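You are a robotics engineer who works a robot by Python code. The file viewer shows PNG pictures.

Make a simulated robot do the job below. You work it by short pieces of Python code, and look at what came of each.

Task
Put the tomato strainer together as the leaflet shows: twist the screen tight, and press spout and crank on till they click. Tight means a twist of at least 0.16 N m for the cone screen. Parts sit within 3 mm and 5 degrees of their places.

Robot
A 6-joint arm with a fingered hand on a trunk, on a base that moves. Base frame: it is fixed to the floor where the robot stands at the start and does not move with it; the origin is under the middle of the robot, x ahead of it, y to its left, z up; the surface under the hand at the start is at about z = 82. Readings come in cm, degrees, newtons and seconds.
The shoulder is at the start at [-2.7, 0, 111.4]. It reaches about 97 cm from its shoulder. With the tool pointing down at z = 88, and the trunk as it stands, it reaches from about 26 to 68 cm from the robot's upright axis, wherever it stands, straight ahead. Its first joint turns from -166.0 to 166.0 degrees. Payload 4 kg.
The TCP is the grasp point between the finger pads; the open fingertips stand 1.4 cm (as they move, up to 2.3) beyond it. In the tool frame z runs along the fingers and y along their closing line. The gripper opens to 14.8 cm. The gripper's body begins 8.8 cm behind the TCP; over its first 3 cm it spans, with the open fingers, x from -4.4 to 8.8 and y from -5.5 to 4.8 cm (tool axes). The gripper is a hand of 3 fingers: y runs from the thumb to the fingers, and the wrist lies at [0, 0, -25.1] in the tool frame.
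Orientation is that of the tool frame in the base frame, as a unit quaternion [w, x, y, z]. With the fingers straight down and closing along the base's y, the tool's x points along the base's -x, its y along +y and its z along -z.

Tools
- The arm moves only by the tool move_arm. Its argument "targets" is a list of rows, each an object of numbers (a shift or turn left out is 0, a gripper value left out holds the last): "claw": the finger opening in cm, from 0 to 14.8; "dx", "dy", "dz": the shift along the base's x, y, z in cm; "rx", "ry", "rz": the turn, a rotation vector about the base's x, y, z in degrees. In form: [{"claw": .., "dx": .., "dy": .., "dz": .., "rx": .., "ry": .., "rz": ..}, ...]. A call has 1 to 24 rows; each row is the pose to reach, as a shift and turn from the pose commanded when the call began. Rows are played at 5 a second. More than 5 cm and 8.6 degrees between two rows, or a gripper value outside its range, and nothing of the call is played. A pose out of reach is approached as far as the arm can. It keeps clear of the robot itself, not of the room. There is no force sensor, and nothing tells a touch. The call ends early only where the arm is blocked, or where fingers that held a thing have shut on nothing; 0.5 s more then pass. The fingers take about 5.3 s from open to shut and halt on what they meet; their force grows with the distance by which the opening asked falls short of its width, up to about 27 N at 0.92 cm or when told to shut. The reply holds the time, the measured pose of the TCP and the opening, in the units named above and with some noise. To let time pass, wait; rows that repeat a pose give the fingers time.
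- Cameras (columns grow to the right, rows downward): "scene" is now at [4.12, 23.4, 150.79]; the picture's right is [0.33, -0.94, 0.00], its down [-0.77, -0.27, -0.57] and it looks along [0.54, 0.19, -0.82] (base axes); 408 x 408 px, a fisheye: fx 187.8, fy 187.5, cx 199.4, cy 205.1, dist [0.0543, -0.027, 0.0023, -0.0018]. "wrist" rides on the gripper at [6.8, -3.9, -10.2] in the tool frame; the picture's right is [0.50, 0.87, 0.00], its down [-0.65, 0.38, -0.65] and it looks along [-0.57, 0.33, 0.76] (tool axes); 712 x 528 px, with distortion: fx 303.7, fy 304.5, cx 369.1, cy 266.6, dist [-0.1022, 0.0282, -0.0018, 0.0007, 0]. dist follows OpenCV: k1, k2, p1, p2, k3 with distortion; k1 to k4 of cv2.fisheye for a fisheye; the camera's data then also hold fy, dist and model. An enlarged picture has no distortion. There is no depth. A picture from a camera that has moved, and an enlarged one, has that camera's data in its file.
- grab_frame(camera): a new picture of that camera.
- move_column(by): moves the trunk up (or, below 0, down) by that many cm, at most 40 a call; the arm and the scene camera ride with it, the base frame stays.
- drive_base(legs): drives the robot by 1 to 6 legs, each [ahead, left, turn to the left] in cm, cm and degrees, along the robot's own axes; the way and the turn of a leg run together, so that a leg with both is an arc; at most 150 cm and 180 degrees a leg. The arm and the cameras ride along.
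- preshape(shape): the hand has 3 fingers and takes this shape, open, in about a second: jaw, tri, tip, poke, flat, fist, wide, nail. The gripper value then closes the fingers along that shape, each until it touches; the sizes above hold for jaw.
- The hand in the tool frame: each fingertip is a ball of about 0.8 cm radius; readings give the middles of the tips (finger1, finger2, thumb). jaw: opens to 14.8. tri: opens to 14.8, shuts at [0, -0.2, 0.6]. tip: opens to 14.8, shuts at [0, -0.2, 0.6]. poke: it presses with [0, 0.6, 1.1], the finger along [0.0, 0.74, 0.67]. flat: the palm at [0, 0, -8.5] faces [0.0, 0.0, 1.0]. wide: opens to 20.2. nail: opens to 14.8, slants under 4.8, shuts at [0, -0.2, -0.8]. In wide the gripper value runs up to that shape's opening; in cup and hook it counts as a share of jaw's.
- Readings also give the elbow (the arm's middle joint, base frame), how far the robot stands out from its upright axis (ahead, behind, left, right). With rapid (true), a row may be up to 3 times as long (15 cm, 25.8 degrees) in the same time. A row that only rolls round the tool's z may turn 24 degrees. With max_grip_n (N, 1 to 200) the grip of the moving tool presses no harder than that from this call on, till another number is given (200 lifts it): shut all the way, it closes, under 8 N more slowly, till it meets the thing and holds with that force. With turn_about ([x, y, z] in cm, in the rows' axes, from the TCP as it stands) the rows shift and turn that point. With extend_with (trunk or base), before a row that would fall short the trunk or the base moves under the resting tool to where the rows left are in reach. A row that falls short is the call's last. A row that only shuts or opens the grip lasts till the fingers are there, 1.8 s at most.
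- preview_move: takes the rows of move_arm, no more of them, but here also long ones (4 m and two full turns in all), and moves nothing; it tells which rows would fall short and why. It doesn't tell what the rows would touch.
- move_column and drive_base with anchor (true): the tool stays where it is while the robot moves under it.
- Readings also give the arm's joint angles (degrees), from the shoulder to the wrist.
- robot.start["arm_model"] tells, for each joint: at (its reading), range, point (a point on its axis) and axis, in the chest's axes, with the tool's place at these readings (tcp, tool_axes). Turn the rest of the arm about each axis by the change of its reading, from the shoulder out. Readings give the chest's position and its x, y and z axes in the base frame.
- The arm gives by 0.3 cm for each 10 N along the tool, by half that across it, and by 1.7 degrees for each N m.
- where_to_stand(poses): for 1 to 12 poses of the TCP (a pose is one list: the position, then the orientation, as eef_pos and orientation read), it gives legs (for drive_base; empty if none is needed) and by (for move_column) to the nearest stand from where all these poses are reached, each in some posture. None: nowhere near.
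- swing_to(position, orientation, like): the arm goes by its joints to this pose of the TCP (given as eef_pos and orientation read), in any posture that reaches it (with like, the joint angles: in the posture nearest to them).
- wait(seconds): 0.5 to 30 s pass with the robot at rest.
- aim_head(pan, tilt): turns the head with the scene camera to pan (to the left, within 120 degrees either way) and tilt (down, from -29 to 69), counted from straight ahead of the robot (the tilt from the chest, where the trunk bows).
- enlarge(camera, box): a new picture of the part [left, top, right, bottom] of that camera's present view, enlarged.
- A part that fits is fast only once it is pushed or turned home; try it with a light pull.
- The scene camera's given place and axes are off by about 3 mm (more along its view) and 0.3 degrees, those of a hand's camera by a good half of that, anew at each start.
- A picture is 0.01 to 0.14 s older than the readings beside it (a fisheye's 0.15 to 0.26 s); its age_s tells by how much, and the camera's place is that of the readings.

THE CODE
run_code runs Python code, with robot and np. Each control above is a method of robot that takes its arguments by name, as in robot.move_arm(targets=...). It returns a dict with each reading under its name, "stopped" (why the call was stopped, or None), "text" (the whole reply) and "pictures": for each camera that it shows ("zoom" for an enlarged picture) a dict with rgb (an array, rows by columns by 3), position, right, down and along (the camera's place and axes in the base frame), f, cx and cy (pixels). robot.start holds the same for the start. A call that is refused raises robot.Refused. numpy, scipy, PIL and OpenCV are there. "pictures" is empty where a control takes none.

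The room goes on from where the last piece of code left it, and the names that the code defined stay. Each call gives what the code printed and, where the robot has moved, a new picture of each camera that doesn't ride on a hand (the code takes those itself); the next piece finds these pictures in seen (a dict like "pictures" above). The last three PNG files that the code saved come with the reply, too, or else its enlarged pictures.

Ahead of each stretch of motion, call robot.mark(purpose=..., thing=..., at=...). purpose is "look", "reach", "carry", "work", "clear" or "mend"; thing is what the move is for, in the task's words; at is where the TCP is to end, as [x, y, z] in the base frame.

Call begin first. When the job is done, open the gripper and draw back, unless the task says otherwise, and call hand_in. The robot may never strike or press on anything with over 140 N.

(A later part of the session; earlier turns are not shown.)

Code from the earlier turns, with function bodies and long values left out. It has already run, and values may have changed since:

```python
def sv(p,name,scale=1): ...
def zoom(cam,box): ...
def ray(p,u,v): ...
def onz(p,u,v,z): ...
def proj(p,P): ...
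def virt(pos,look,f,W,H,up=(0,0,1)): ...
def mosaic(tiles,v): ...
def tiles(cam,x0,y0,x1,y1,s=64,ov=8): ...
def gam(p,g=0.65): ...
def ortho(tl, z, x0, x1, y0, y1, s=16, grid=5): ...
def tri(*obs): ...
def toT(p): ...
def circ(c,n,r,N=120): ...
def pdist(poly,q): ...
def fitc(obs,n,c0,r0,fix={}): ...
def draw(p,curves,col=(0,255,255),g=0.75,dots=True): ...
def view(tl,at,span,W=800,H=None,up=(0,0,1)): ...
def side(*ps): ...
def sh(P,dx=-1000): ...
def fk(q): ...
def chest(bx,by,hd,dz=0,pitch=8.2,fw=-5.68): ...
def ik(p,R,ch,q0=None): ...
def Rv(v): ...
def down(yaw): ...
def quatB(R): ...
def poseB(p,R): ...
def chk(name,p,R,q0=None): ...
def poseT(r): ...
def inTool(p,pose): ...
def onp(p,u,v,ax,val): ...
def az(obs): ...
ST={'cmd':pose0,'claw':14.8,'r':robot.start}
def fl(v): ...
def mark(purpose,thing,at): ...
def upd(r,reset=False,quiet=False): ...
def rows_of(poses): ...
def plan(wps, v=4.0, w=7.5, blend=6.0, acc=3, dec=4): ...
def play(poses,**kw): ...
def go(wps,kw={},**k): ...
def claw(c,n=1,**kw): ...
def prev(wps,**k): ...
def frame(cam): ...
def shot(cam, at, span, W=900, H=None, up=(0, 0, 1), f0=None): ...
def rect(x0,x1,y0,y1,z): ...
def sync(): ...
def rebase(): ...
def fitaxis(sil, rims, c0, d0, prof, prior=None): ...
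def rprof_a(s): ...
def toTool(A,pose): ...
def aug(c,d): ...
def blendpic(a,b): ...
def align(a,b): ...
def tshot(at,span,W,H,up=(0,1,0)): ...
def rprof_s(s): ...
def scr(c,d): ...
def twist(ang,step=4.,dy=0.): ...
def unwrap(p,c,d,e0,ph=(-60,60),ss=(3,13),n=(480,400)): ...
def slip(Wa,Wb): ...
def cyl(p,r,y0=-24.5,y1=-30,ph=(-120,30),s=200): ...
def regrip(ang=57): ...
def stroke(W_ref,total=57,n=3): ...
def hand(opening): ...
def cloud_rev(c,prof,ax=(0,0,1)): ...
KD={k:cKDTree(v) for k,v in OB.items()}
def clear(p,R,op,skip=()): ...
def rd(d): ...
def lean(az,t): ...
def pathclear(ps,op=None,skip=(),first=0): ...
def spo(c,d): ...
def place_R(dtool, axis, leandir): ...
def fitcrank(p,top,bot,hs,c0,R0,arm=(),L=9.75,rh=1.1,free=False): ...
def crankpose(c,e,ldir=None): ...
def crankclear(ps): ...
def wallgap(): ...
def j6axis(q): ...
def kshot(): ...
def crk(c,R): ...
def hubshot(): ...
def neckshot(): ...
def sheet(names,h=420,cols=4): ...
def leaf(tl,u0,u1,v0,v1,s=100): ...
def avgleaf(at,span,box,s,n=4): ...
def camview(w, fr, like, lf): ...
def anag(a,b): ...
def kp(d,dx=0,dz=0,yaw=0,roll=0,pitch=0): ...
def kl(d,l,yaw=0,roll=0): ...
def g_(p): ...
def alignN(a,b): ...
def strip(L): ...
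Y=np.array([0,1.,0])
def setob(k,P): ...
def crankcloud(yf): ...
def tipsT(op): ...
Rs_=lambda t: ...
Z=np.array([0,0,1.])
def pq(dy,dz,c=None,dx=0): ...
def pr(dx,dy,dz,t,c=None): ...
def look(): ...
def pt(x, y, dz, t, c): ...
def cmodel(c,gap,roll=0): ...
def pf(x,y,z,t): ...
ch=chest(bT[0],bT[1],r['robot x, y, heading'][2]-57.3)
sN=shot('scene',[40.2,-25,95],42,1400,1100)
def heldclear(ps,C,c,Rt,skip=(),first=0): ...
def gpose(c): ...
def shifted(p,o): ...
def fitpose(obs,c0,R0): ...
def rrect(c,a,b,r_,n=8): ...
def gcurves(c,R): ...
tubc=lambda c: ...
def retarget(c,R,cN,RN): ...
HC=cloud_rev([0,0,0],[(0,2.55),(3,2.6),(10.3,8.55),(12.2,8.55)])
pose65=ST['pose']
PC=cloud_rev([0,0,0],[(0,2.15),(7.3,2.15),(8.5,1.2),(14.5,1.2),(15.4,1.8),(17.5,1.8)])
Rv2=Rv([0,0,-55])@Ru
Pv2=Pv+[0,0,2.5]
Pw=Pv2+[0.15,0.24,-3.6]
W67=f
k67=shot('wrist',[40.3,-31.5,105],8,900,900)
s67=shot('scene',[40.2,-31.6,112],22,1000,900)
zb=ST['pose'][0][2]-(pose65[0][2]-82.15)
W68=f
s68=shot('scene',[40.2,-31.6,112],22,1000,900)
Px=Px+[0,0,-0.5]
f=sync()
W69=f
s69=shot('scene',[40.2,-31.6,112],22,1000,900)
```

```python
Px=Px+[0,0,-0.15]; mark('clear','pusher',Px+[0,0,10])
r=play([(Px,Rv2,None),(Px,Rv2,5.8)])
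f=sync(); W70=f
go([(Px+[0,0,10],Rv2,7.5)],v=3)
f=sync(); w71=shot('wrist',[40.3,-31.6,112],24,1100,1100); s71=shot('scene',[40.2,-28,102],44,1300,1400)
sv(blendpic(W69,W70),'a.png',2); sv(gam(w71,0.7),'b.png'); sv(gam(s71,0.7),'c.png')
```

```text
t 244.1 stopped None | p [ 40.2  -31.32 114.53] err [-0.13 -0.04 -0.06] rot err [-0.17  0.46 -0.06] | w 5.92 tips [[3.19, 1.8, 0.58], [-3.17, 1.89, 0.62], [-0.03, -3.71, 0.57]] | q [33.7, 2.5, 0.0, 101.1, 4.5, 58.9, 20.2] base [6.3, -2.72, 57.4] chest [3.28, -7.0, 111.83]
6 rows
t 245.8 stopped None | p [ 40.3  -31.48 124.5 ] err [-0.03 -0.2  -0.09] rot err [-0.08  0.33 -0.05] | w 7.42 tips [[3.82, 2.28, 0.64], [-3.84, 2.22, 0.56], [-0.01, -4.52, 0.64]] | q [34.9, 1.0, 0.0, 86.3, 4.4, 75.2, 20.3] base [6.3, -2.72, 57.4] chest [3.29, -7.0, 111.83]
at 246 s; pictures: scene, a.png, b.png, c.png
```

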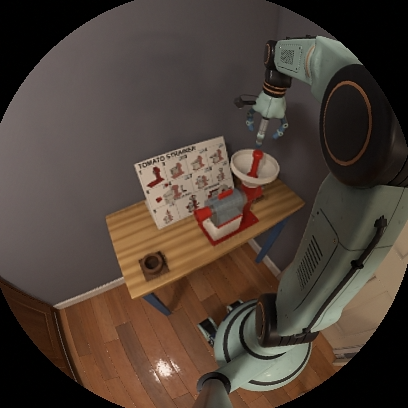

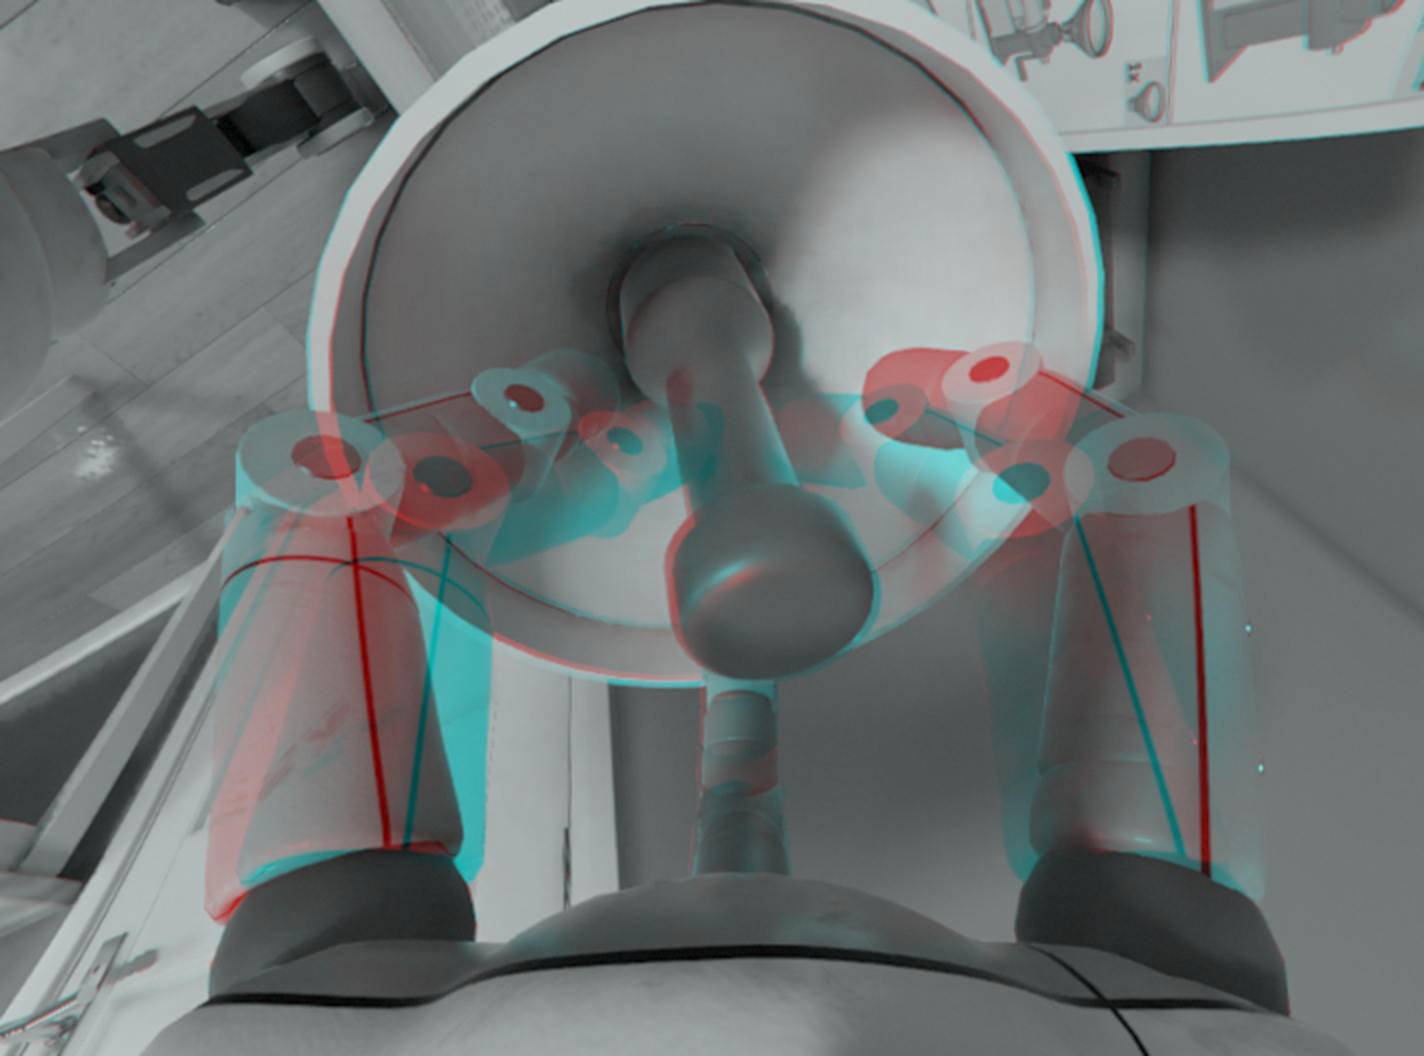

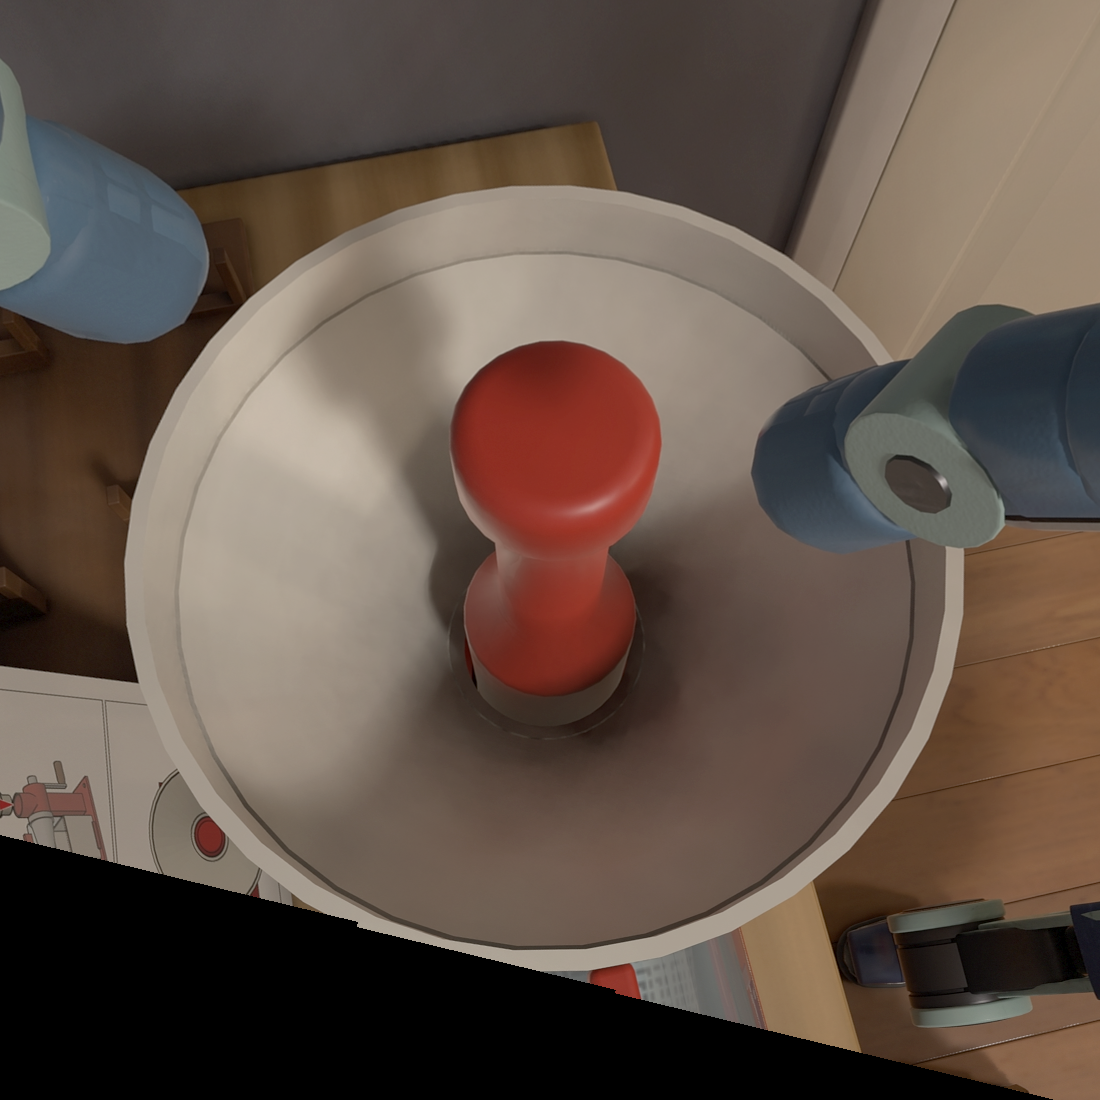

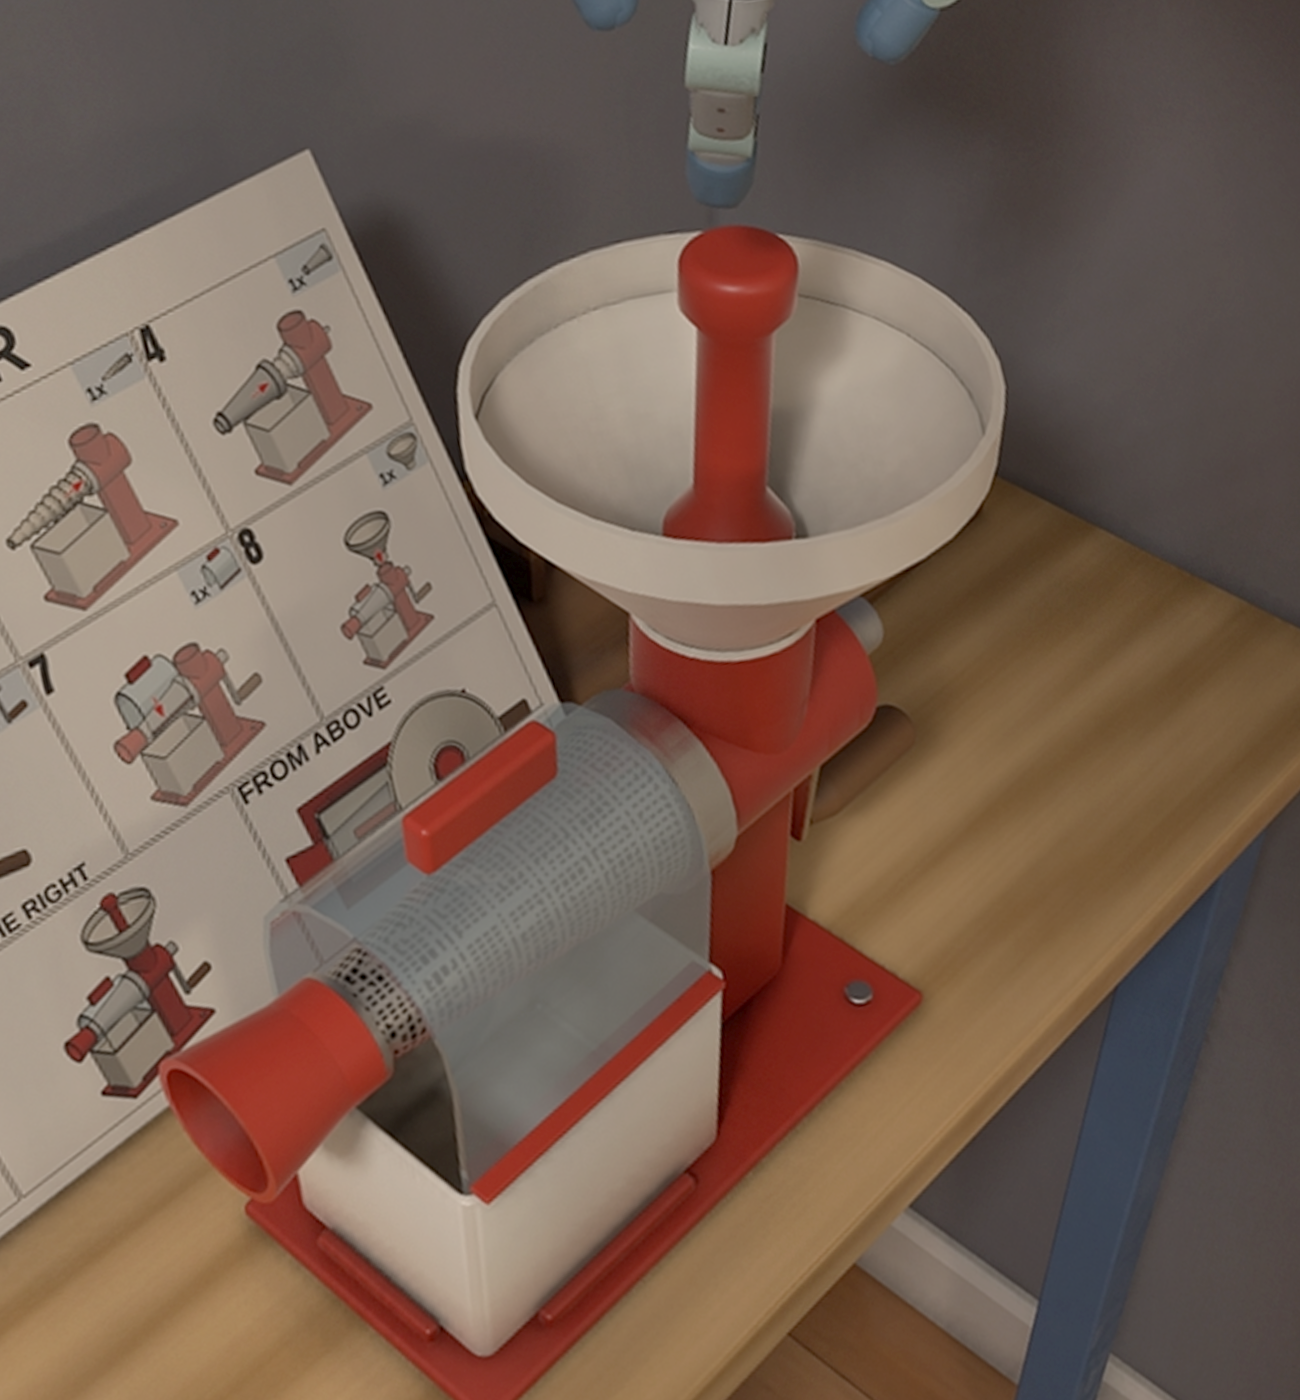

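```python
rim=fitc([(w71,[(545,185),(400,209),(290,264),(200,355),(145,465),(124,570),(140,700),(205,825),(560,971),(700,940),(815,878),(905,785),(955,660),(963,570),(760,237),(850,305)])],Z,[40.3,-31.6,114],8.55,fix={3:8.55}); print('rim',rim)
print('knob',fitc([(w71,[(450,437),(460,398),(485,366),(520,346),(556,341),(600,349),(632,373),(654,405),(662,440)])],Z,[40.3,-31.6,118],1.76,fix={2:rim[0][2]+4.2}))
print('shoulder',fitc([(w71,[(464,612),(472,578),(494,552),(472,652),(500,682),(548,696),(595,684),(624,655),(636,612),(628,575)])],Z,[40.3,-31.6,108],2.13,fix={2:rim[0][2]-5.8}))
kc=shot('scene',[40.2,-39,94],18,1100,1100); kN=view(sN['tiles'],[40.2,-39,94],18,1100,1100)
c0_=np.array([39.97,-36.45,98.1])
sv(side(draw(gam(kc,0.6),cmodel(c0_,0.6)+[circ(c0_,Y,3.3,120)]),anag(kN,kc)),'a.png')
```

```text
rim (array([ 40.43, -31.57, 113.52,   8.55]), 2.790509328266945)
knob (array([ 40.21, -31.54, 117.72,   1.78]), 0.8960702801082908)
shoulder (array([ 40.31, -31.52, 107.72,   2.2 ]), 0.7834902502939778)
at 246 s; pictures: none, as the robot has not moved
```

```python
sv(draw(gam(kc,0.6),cmodel(c0_,0.6)+[circ(c0_,Y,3.3,120)]),'a.png'); sv(anag(kN,kc),'b.png')
```

```text
at 246 s; pictures: a.png, b.png
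```

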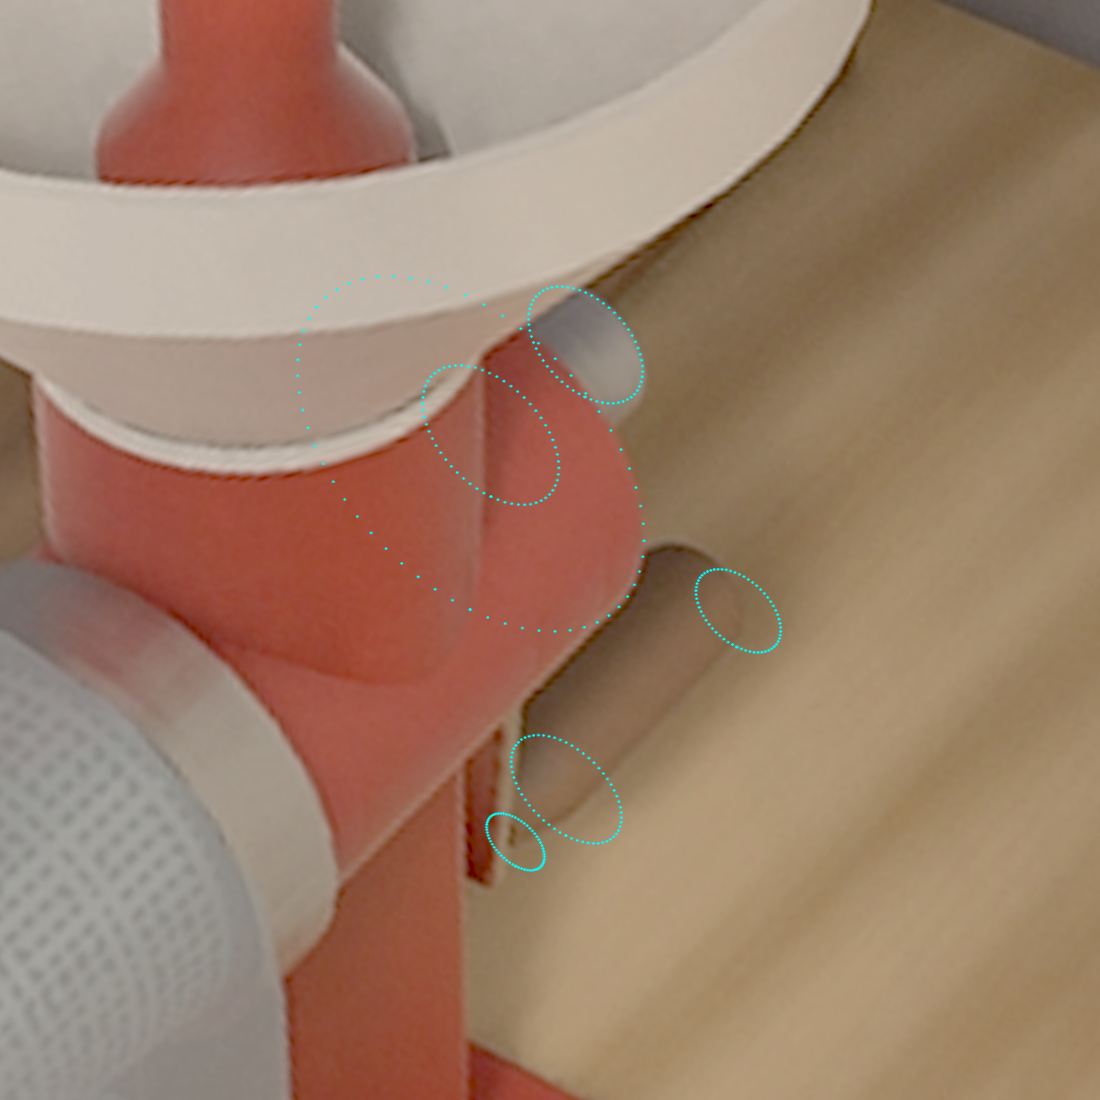

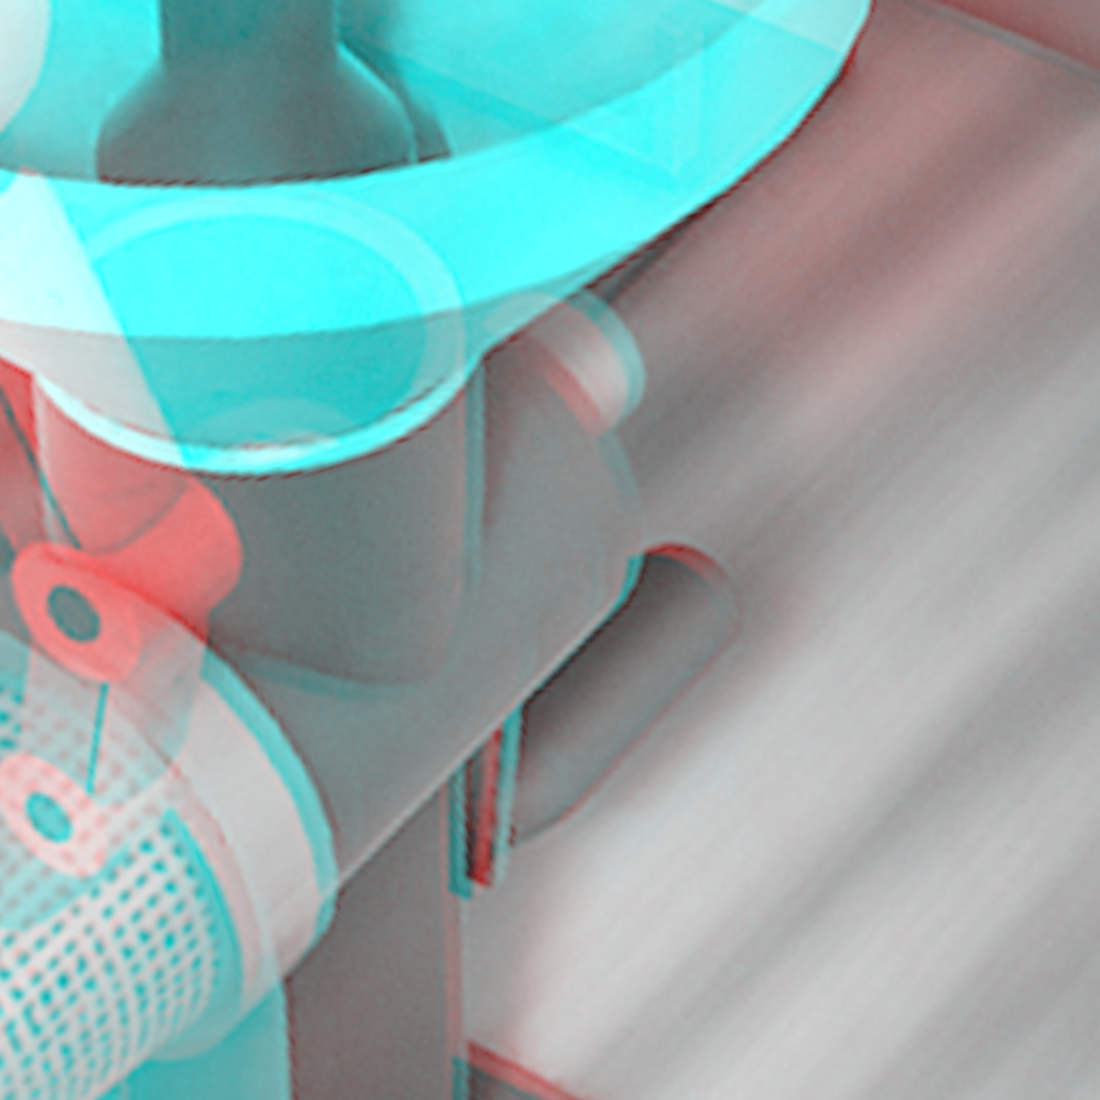

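```python
setob('pusher',PC+[40.25,-31.6,100.6]); setob('hopper',HC+[40.3,-31.65,101.8])
setob('stand',[[x,y,z] for x in np.arange(50,72,1.) for y in np.arange(-64,-36,1.) for z in (83,88)])
CR=crankcloud(-37.25); CR=(CR-[40.15,0,98.1])@Rv([0,-5.6,0]).T+[40.28,0,98.1]; setob('crank',CR); print(CR[CR[:,2]<90].mean(0))
Rn=lean(270,36)@down(240); ON=4.8
mid=(tipsT(ON)['th']+tipsT(ON)['f1'])/2
def pn(x,dz=0,dy=0): return np.array([x,-42.9+dy,88.45+dz])-Rn@mid
print({k:pn(41.2)+Rn@v for k,v in tipsT(ON).items()})
wp=[([40.6,-48.5,124],lean(270,18)@down(232),6),(pn(41.2,14,-2.5),Rn,ON),(pn(41.2,3.2),Rn,ON)]
ps=plan(wp,v=3.8,w=7,blend=7); print(len(ps)); pathclear(ps); print(rd(clear(pn(41.2),Rn,ON)),rd(clear(pn(38.3),Rn,ON,('crank',))))
q=np.array(ST['r']['joint angles']); mn=99
for p,R,c in ps+[(pn(38.3),Rn,None)]:
    q,e,P_=ik(p,R,ch,q); L=np.linspace(P_[3],P_[5],30); mn=min(mn,min(KD[k].query(L)[0].min() for k in('hopper','pusher')))
print(np.round(q),'forearm axis to hopper',mn); prev(wp+[(pn(38.3),Rn)])
```

```text
[ 41.23 -41.25  88.42]
{'f1': array([ 43.97, -42.9 ,  88.45]), 'f2': array([ 41.2 , -46.78,  85.63]), 'th': array([ 38.43, -42.9 ,  88.45])}
16
{'crank': (1.3, 15), 'hopper': (3.7, 12), 'pusher': (4.6, 1), 'right': (3.1, 10)}
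{'crank': 0.7, 'stand': 4.6, 'table': 2.8} {'table': 2.8}
[ 53.  59.   0.  61.  27.  87. -33.] forearm axis to hopper 9.213589067164204
16 rows
would fall short: row 5, 6, 7 (row 5: joint 5 at its end (1 is at the shoulder); short by 0.5 cm and 1.0 degrees; another posture of the arm reaches the last pose; with extend_with the robot looks for a place from which the rows are in reach)
fingertips at the last pose, as now bent (base frame): [[58.6, 12.5, 88.8], [61.1, 6.2, 84.8], [54.4, 5.9, 88.8]]
at 246 s; pictures: scene
```

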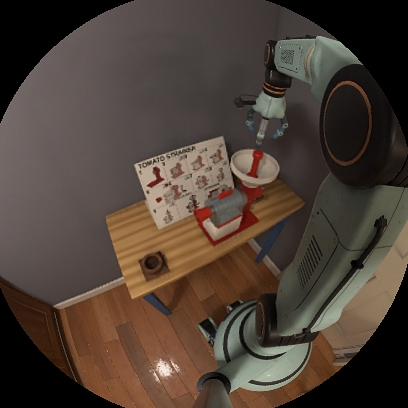

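```python
wp=[([40.6,-49,122.5],lean(270,2)@down(228),6),([41,-49,108],lean(270,23)@down(236),5.2),(pn(41.2,10,-2),Rn,ON),(pn(41.2,3.2),Rn,ON)]
ps=plan(wp,v=3.8,w=7,blend=7); print(len(ps)); m=pathclear(ps)
q=np.array(ST['r']['joint angles']); mn=99
for p,R,c in ps:
    q,e,P_=ik(p,R,ch,q); L=np.linspace(P_[3],P_[5],30); mn=min(mn,min(KD[k].query(L)[0].min() for k in('hopper','pusher')))
tx=robot.preview_move(targets=rows_of(ps))['text']; print(mn,tx)
if 'every row' in tx and m>1.2 and mn>8.5:
    mark('mend','crank',pn(41.2,3.2)); play(ps)
    f=sync(); print(f['position']); w72=shot('wrist',[40.5,-40,88],24,1200,1100,up=(0,1,0)); s72=shot('scene',[40.2,-38,102],42,1100,1200)
    sv(gam(w72,0.7),'a.png'); sv(gam(s72,0.7),'b.png')
```

```text
15
{'crank': (1.3, 14), 'hopper': (4.0, 10), 'pusher': (4.1, 1), 'right': (3.8, 11)}
9.213589067164216 every row is in reach
fingertips at the last pose, as now bent (base frame): [[60.2, 14.9, 92.0], [62.6, 8.6, 88.0], [55.9, 8.3, 92.0]]
t 249.3 stopped None | p [ 41.04 -44.62  91.17] err [-0.16 -0.07 -0.02] rot err [ 0.01 -0.3   0.3 ] | w 4.92 tips [[2.84, 1.61, 0.59], [-2.8, 1.62, 0.59], [-0.01, -3.24, 0.55]] | q [51.8, 58.9, 0.0, 54.1, 27.1, 92.6, -29.7] base [6.3, -2.72, 57.4] chest [3.28, -7.0, 111.84]
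[ 40.92 -44.47 104.27]
at 249 s; pictures: scene, a.png, b.png
```

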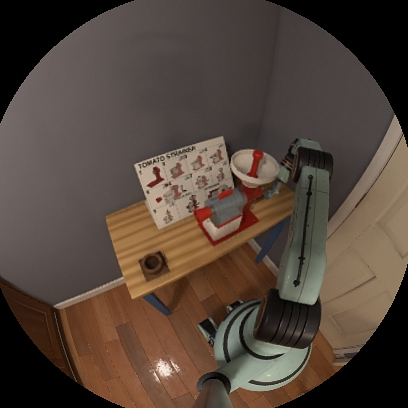

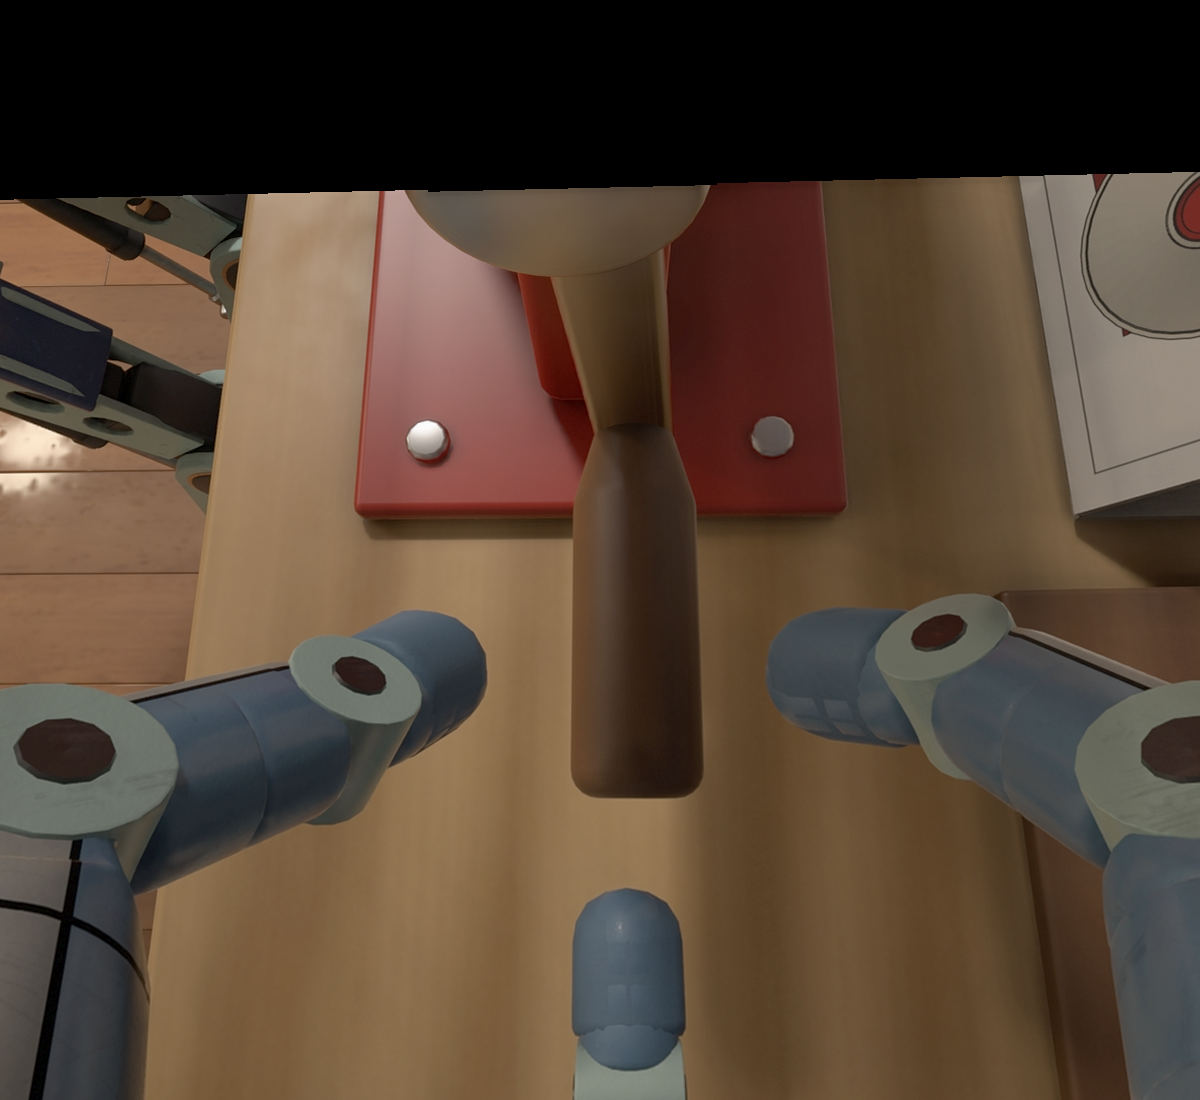

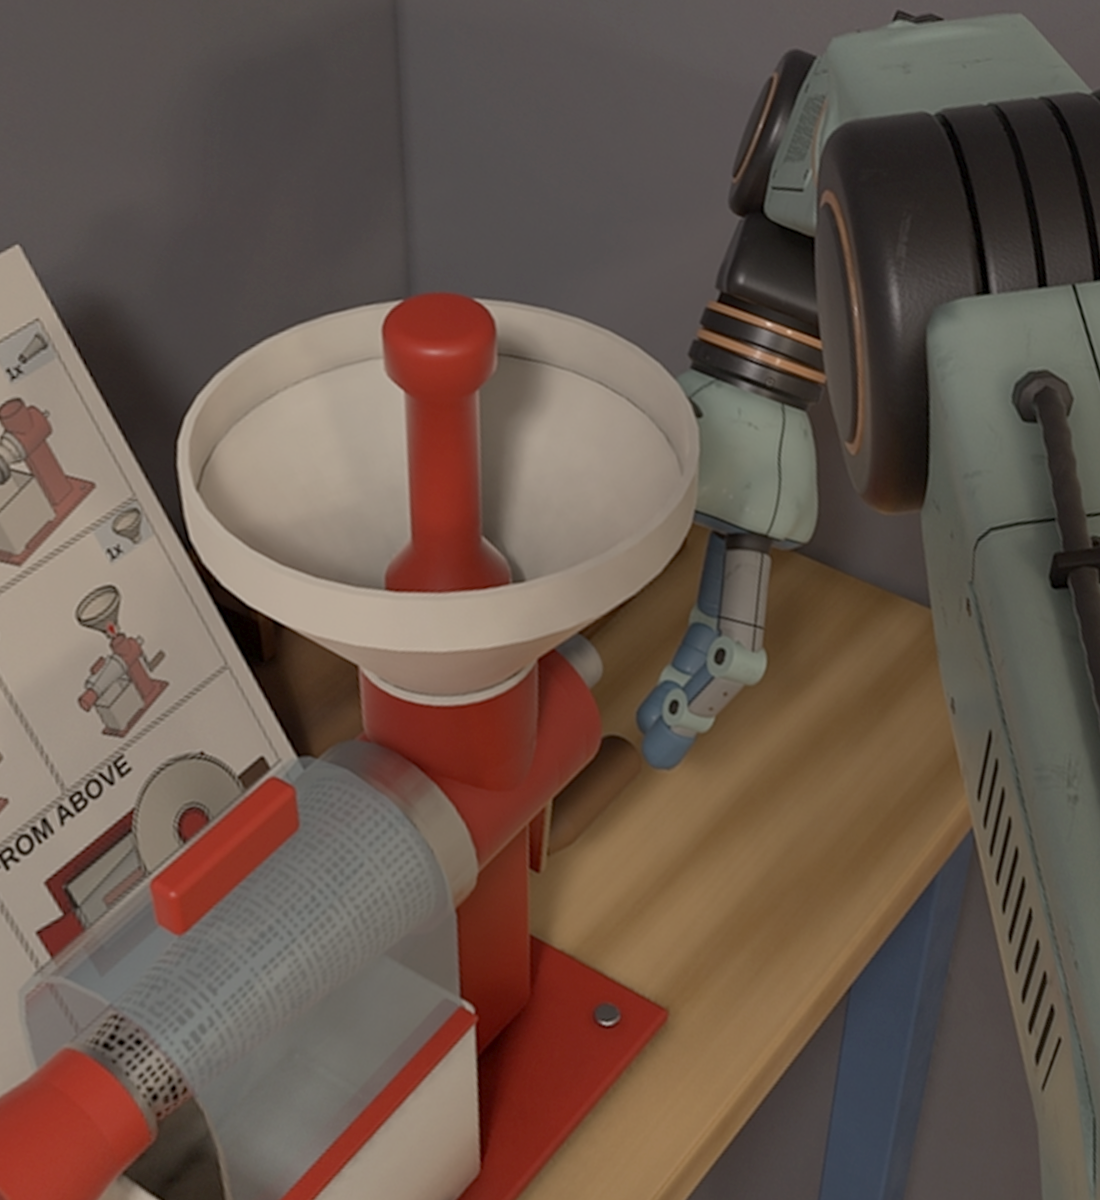

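```python
xb=(onz(w72,427,440,83.2)[0]+onz(w72,772,436,83.2)[0])/2; xh=onp(w72,557,200,1,-39.7)[0]; xl,xr=onz(w72,573,670,88.45)[0],onz(w72,700,670,88.45)[0]; xf=onz(w72,768,668,91.6)[0]; xt=onz(w72,487,670,91.6)[0]
print(xb,xh,(xl+xr)/2,xr-xl,xf,xt)
push=(xf-xr)+((xl+xr)/2-(xb+xh)/2)-0.08; print(push)
def pshot(): return shot('scene',[40.1,-31.5,111],24,900,900)
U0=pshot(); X1=41.2-push
mark('mend','crank',pn(X1))
r=play([(pn(41.15,2.5),Rn,None),(pn(41.05,1.5),Rn,None),(pn(40.9,0.6),Rn,None),(pn(40.65,0.1),Rn,None)]+[(pn(X1+d),Rn,None) for d in (0.75,0.48,0.26,0.1,0)])
f=sync(); w73=shot('wrist',[40.5,-40,88],24,1200,1100,up=(0,1,0)); U1=pshot()
sv(gam(w73,0.7),'a.png'); sv(side(gam(U0,0.7),gam(U1,0.7)),'b.png')
```

```text
40.35266373735457 40.40038231484829 41.201156650734745 2.3719593336915707 43.10781283164722 38.90067336789914
1.4653101387000174
t 251.3 stopped None | p [ 39.69 -44.68  88.02] err [-0.05 -0.13  0.03] rot err [-0.01 -0.17  0.24] | w 4.91 tips [[2.84, 1.61, 0.59], [-2.8, 1.62, 0.59], [-0.01, -3.24, 0.55]] | q [52.4, 60.0, 0.0, 57.6, 26.9, 88.6, -32.2] base [6.3, -2.72, 57.4] chest [3.28, -7.0, 111.84]
at 251 s; pictures: scene, a.png, b.png
```

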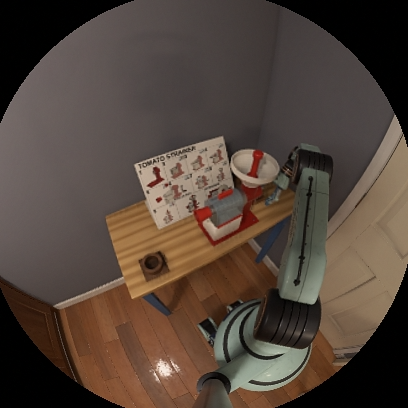

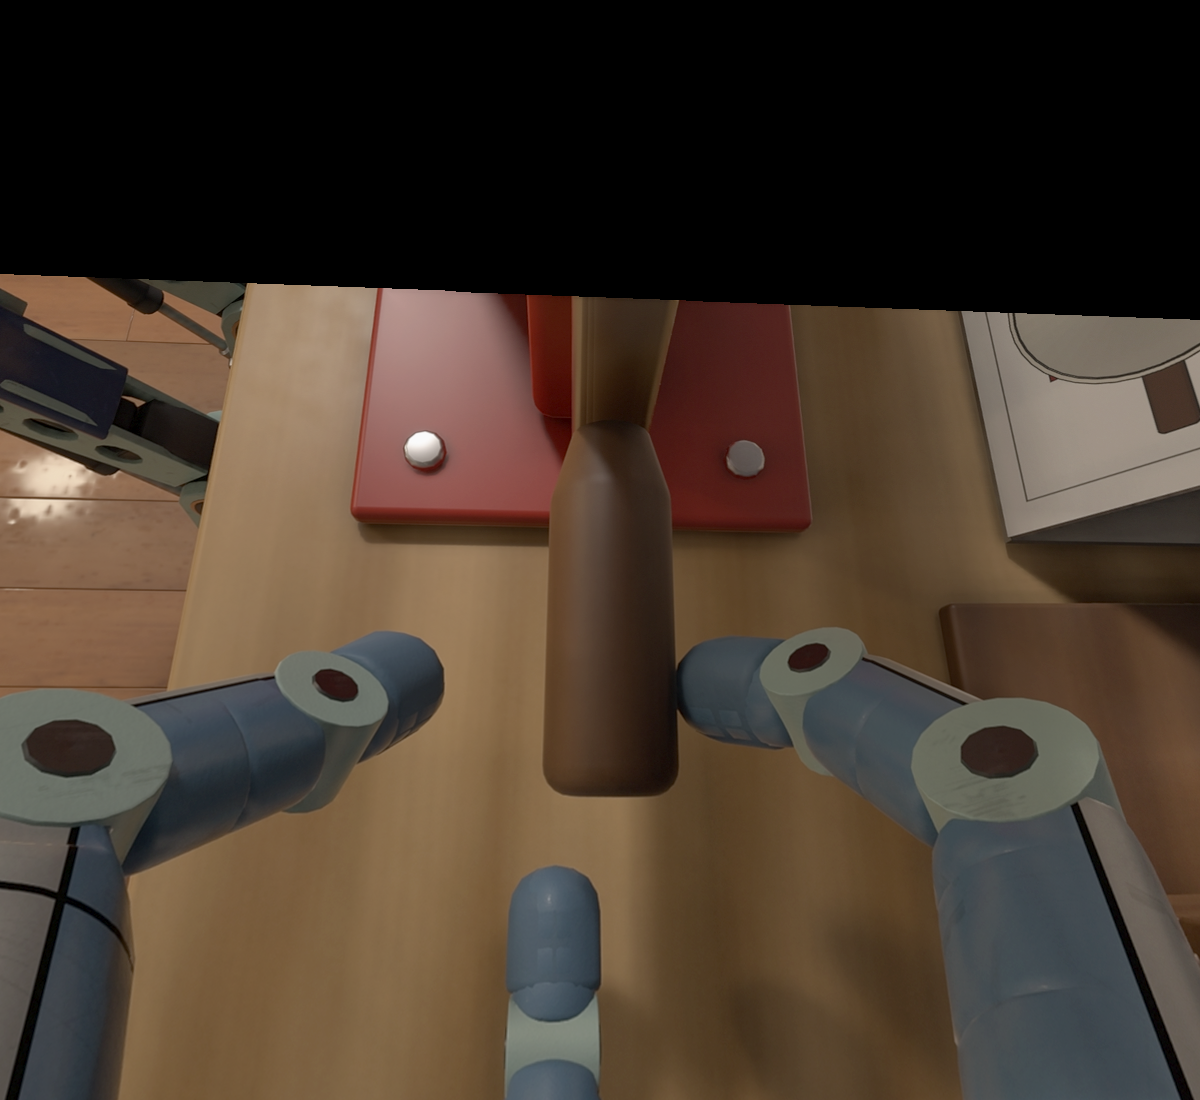

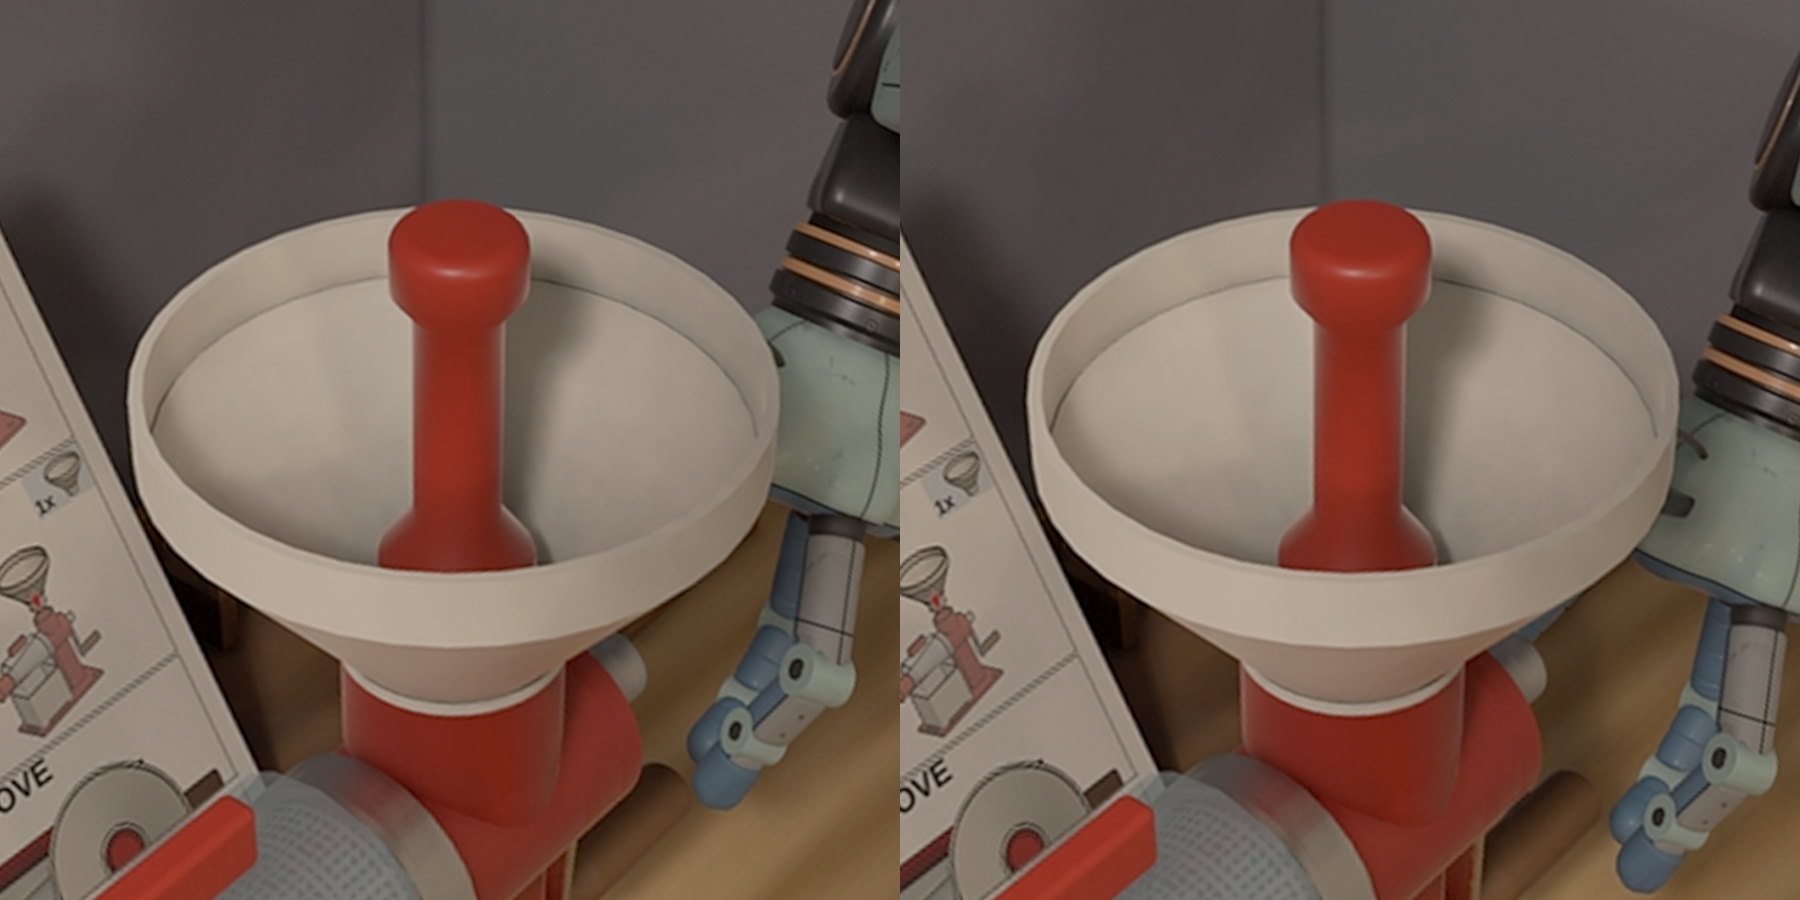

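```python
xb=(onz(w73,424,450,83.2)[0]+onz(w73,745,458,83.2)[0])/2; xl,xr=onz(w73,546,680,88.45)[0],onz(w73,676,680,88.45)[0]
print(xb,(xl+xr)/2,np.degrees(((xl+xr)/2-xb)/9.75), onz(w73,610,796,88.45)[1]-onz(w73,585,454,83.2)[1], onz(w72,637,798,88.45)[1]-onz(w72,600,438,83.2)[1])
```

```text
40.4401628898904 40.687919786054486 1.4559409738936406 -9.10128916887195 -9.186521367741477
at 251 s; pictures: none, as the robot has not moved
```

```python
mark('mend','crank',pn(X1-0.22)); r=play([(pn(X1-0.12),Rn,None),(pn(X1-0.22),Rn,None)])
END=np.array([36,-49,122.0])
wp=[(pn(40.2,0.5),Rn,ON),(pn(40.3,9,-2),Rn,5.8),([39.5,-49,108],lean(270,23)@down(236),7.5),(END,lean(270,2)@down(228),9.5)]
ps=plan(wp,v=3.4,w=7,blend=7,acc=5); print(len(ps),[np.round(p,1).tolist() for p,_,_ in ps[:3]]); m=pathclear(ps,None,('crank',))
tx=robot.preview_move(targets=rows_of(ps))['text']; print(tx)
if 'every row' in tx and m>2:
    mark('clear','crank',END); play(ps)
s74=shot('scene',[40.2,-28,100],46,1300,1400); sv(gam(s74,0.7),'a.png')
kc=shot('scene',[40.2,-39,94],18,900,900); sv(draw(gam(kc,0.6),cmodel(c0_,0.6)+[circ(c0_,Y,3.3,120)]),'b.png')
sv(gam(shot('scene',[50,-20,88],125,1500,1100),0.7),'c.png')
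```

```text
t 252.1 stopped None | p [ 39.43 -44.68  87.92] err [-0.09 -0.13 -0.07] rot err [-0.01 -0.17  0.24] | w 4.91 tips [[2.84, 1.61, 0.59], [-2.8, 1.62, 0.59], [-0.01, -3.24, 0.55]] | q [52.5, 59.8, 0.0, 58.3, 26.8, 88.4, -32.5] base [6.3, -2.72, 57.4] chest [3.28, -7.0, 111.84]
14 [[40.0, -44.6, 88.5], [40.1, -44.9, 89.8], [40.2, -45.3, 91.7]]
{'body': (5.8, 0), 'hopper': (3.9, 5), 'stand': (5.9, 0), 'right': (3.4, 4), 'table': (3.2, 0)}
every row is in reach
fingertips at the last pose, as now bent (base frame): [[61.6, 6.8, 121.4], [63.1, 1.4, 121.3], [57.6, 2.8, 121.4]]
t 255.4 stopped None | p [ 35.93 -49.22 122.08] err [-0.07 -0.22  0.08] rot err [0.2  0.16 0.23] | w 9.4 tips [[4.65, 2.69, 0.6], [-4.73, 2.79, 0.63], [-0.1, -5.48, 0.62]] | q [54.1, 26.6, 0.0, 55.0, 7.8, 95.4, -11.5] base [6.3, -2.72, 57.4] chest [3.29, -7.0, 111.83]
at 255 s; pictures: scene, a.png, b.png, c.png
```

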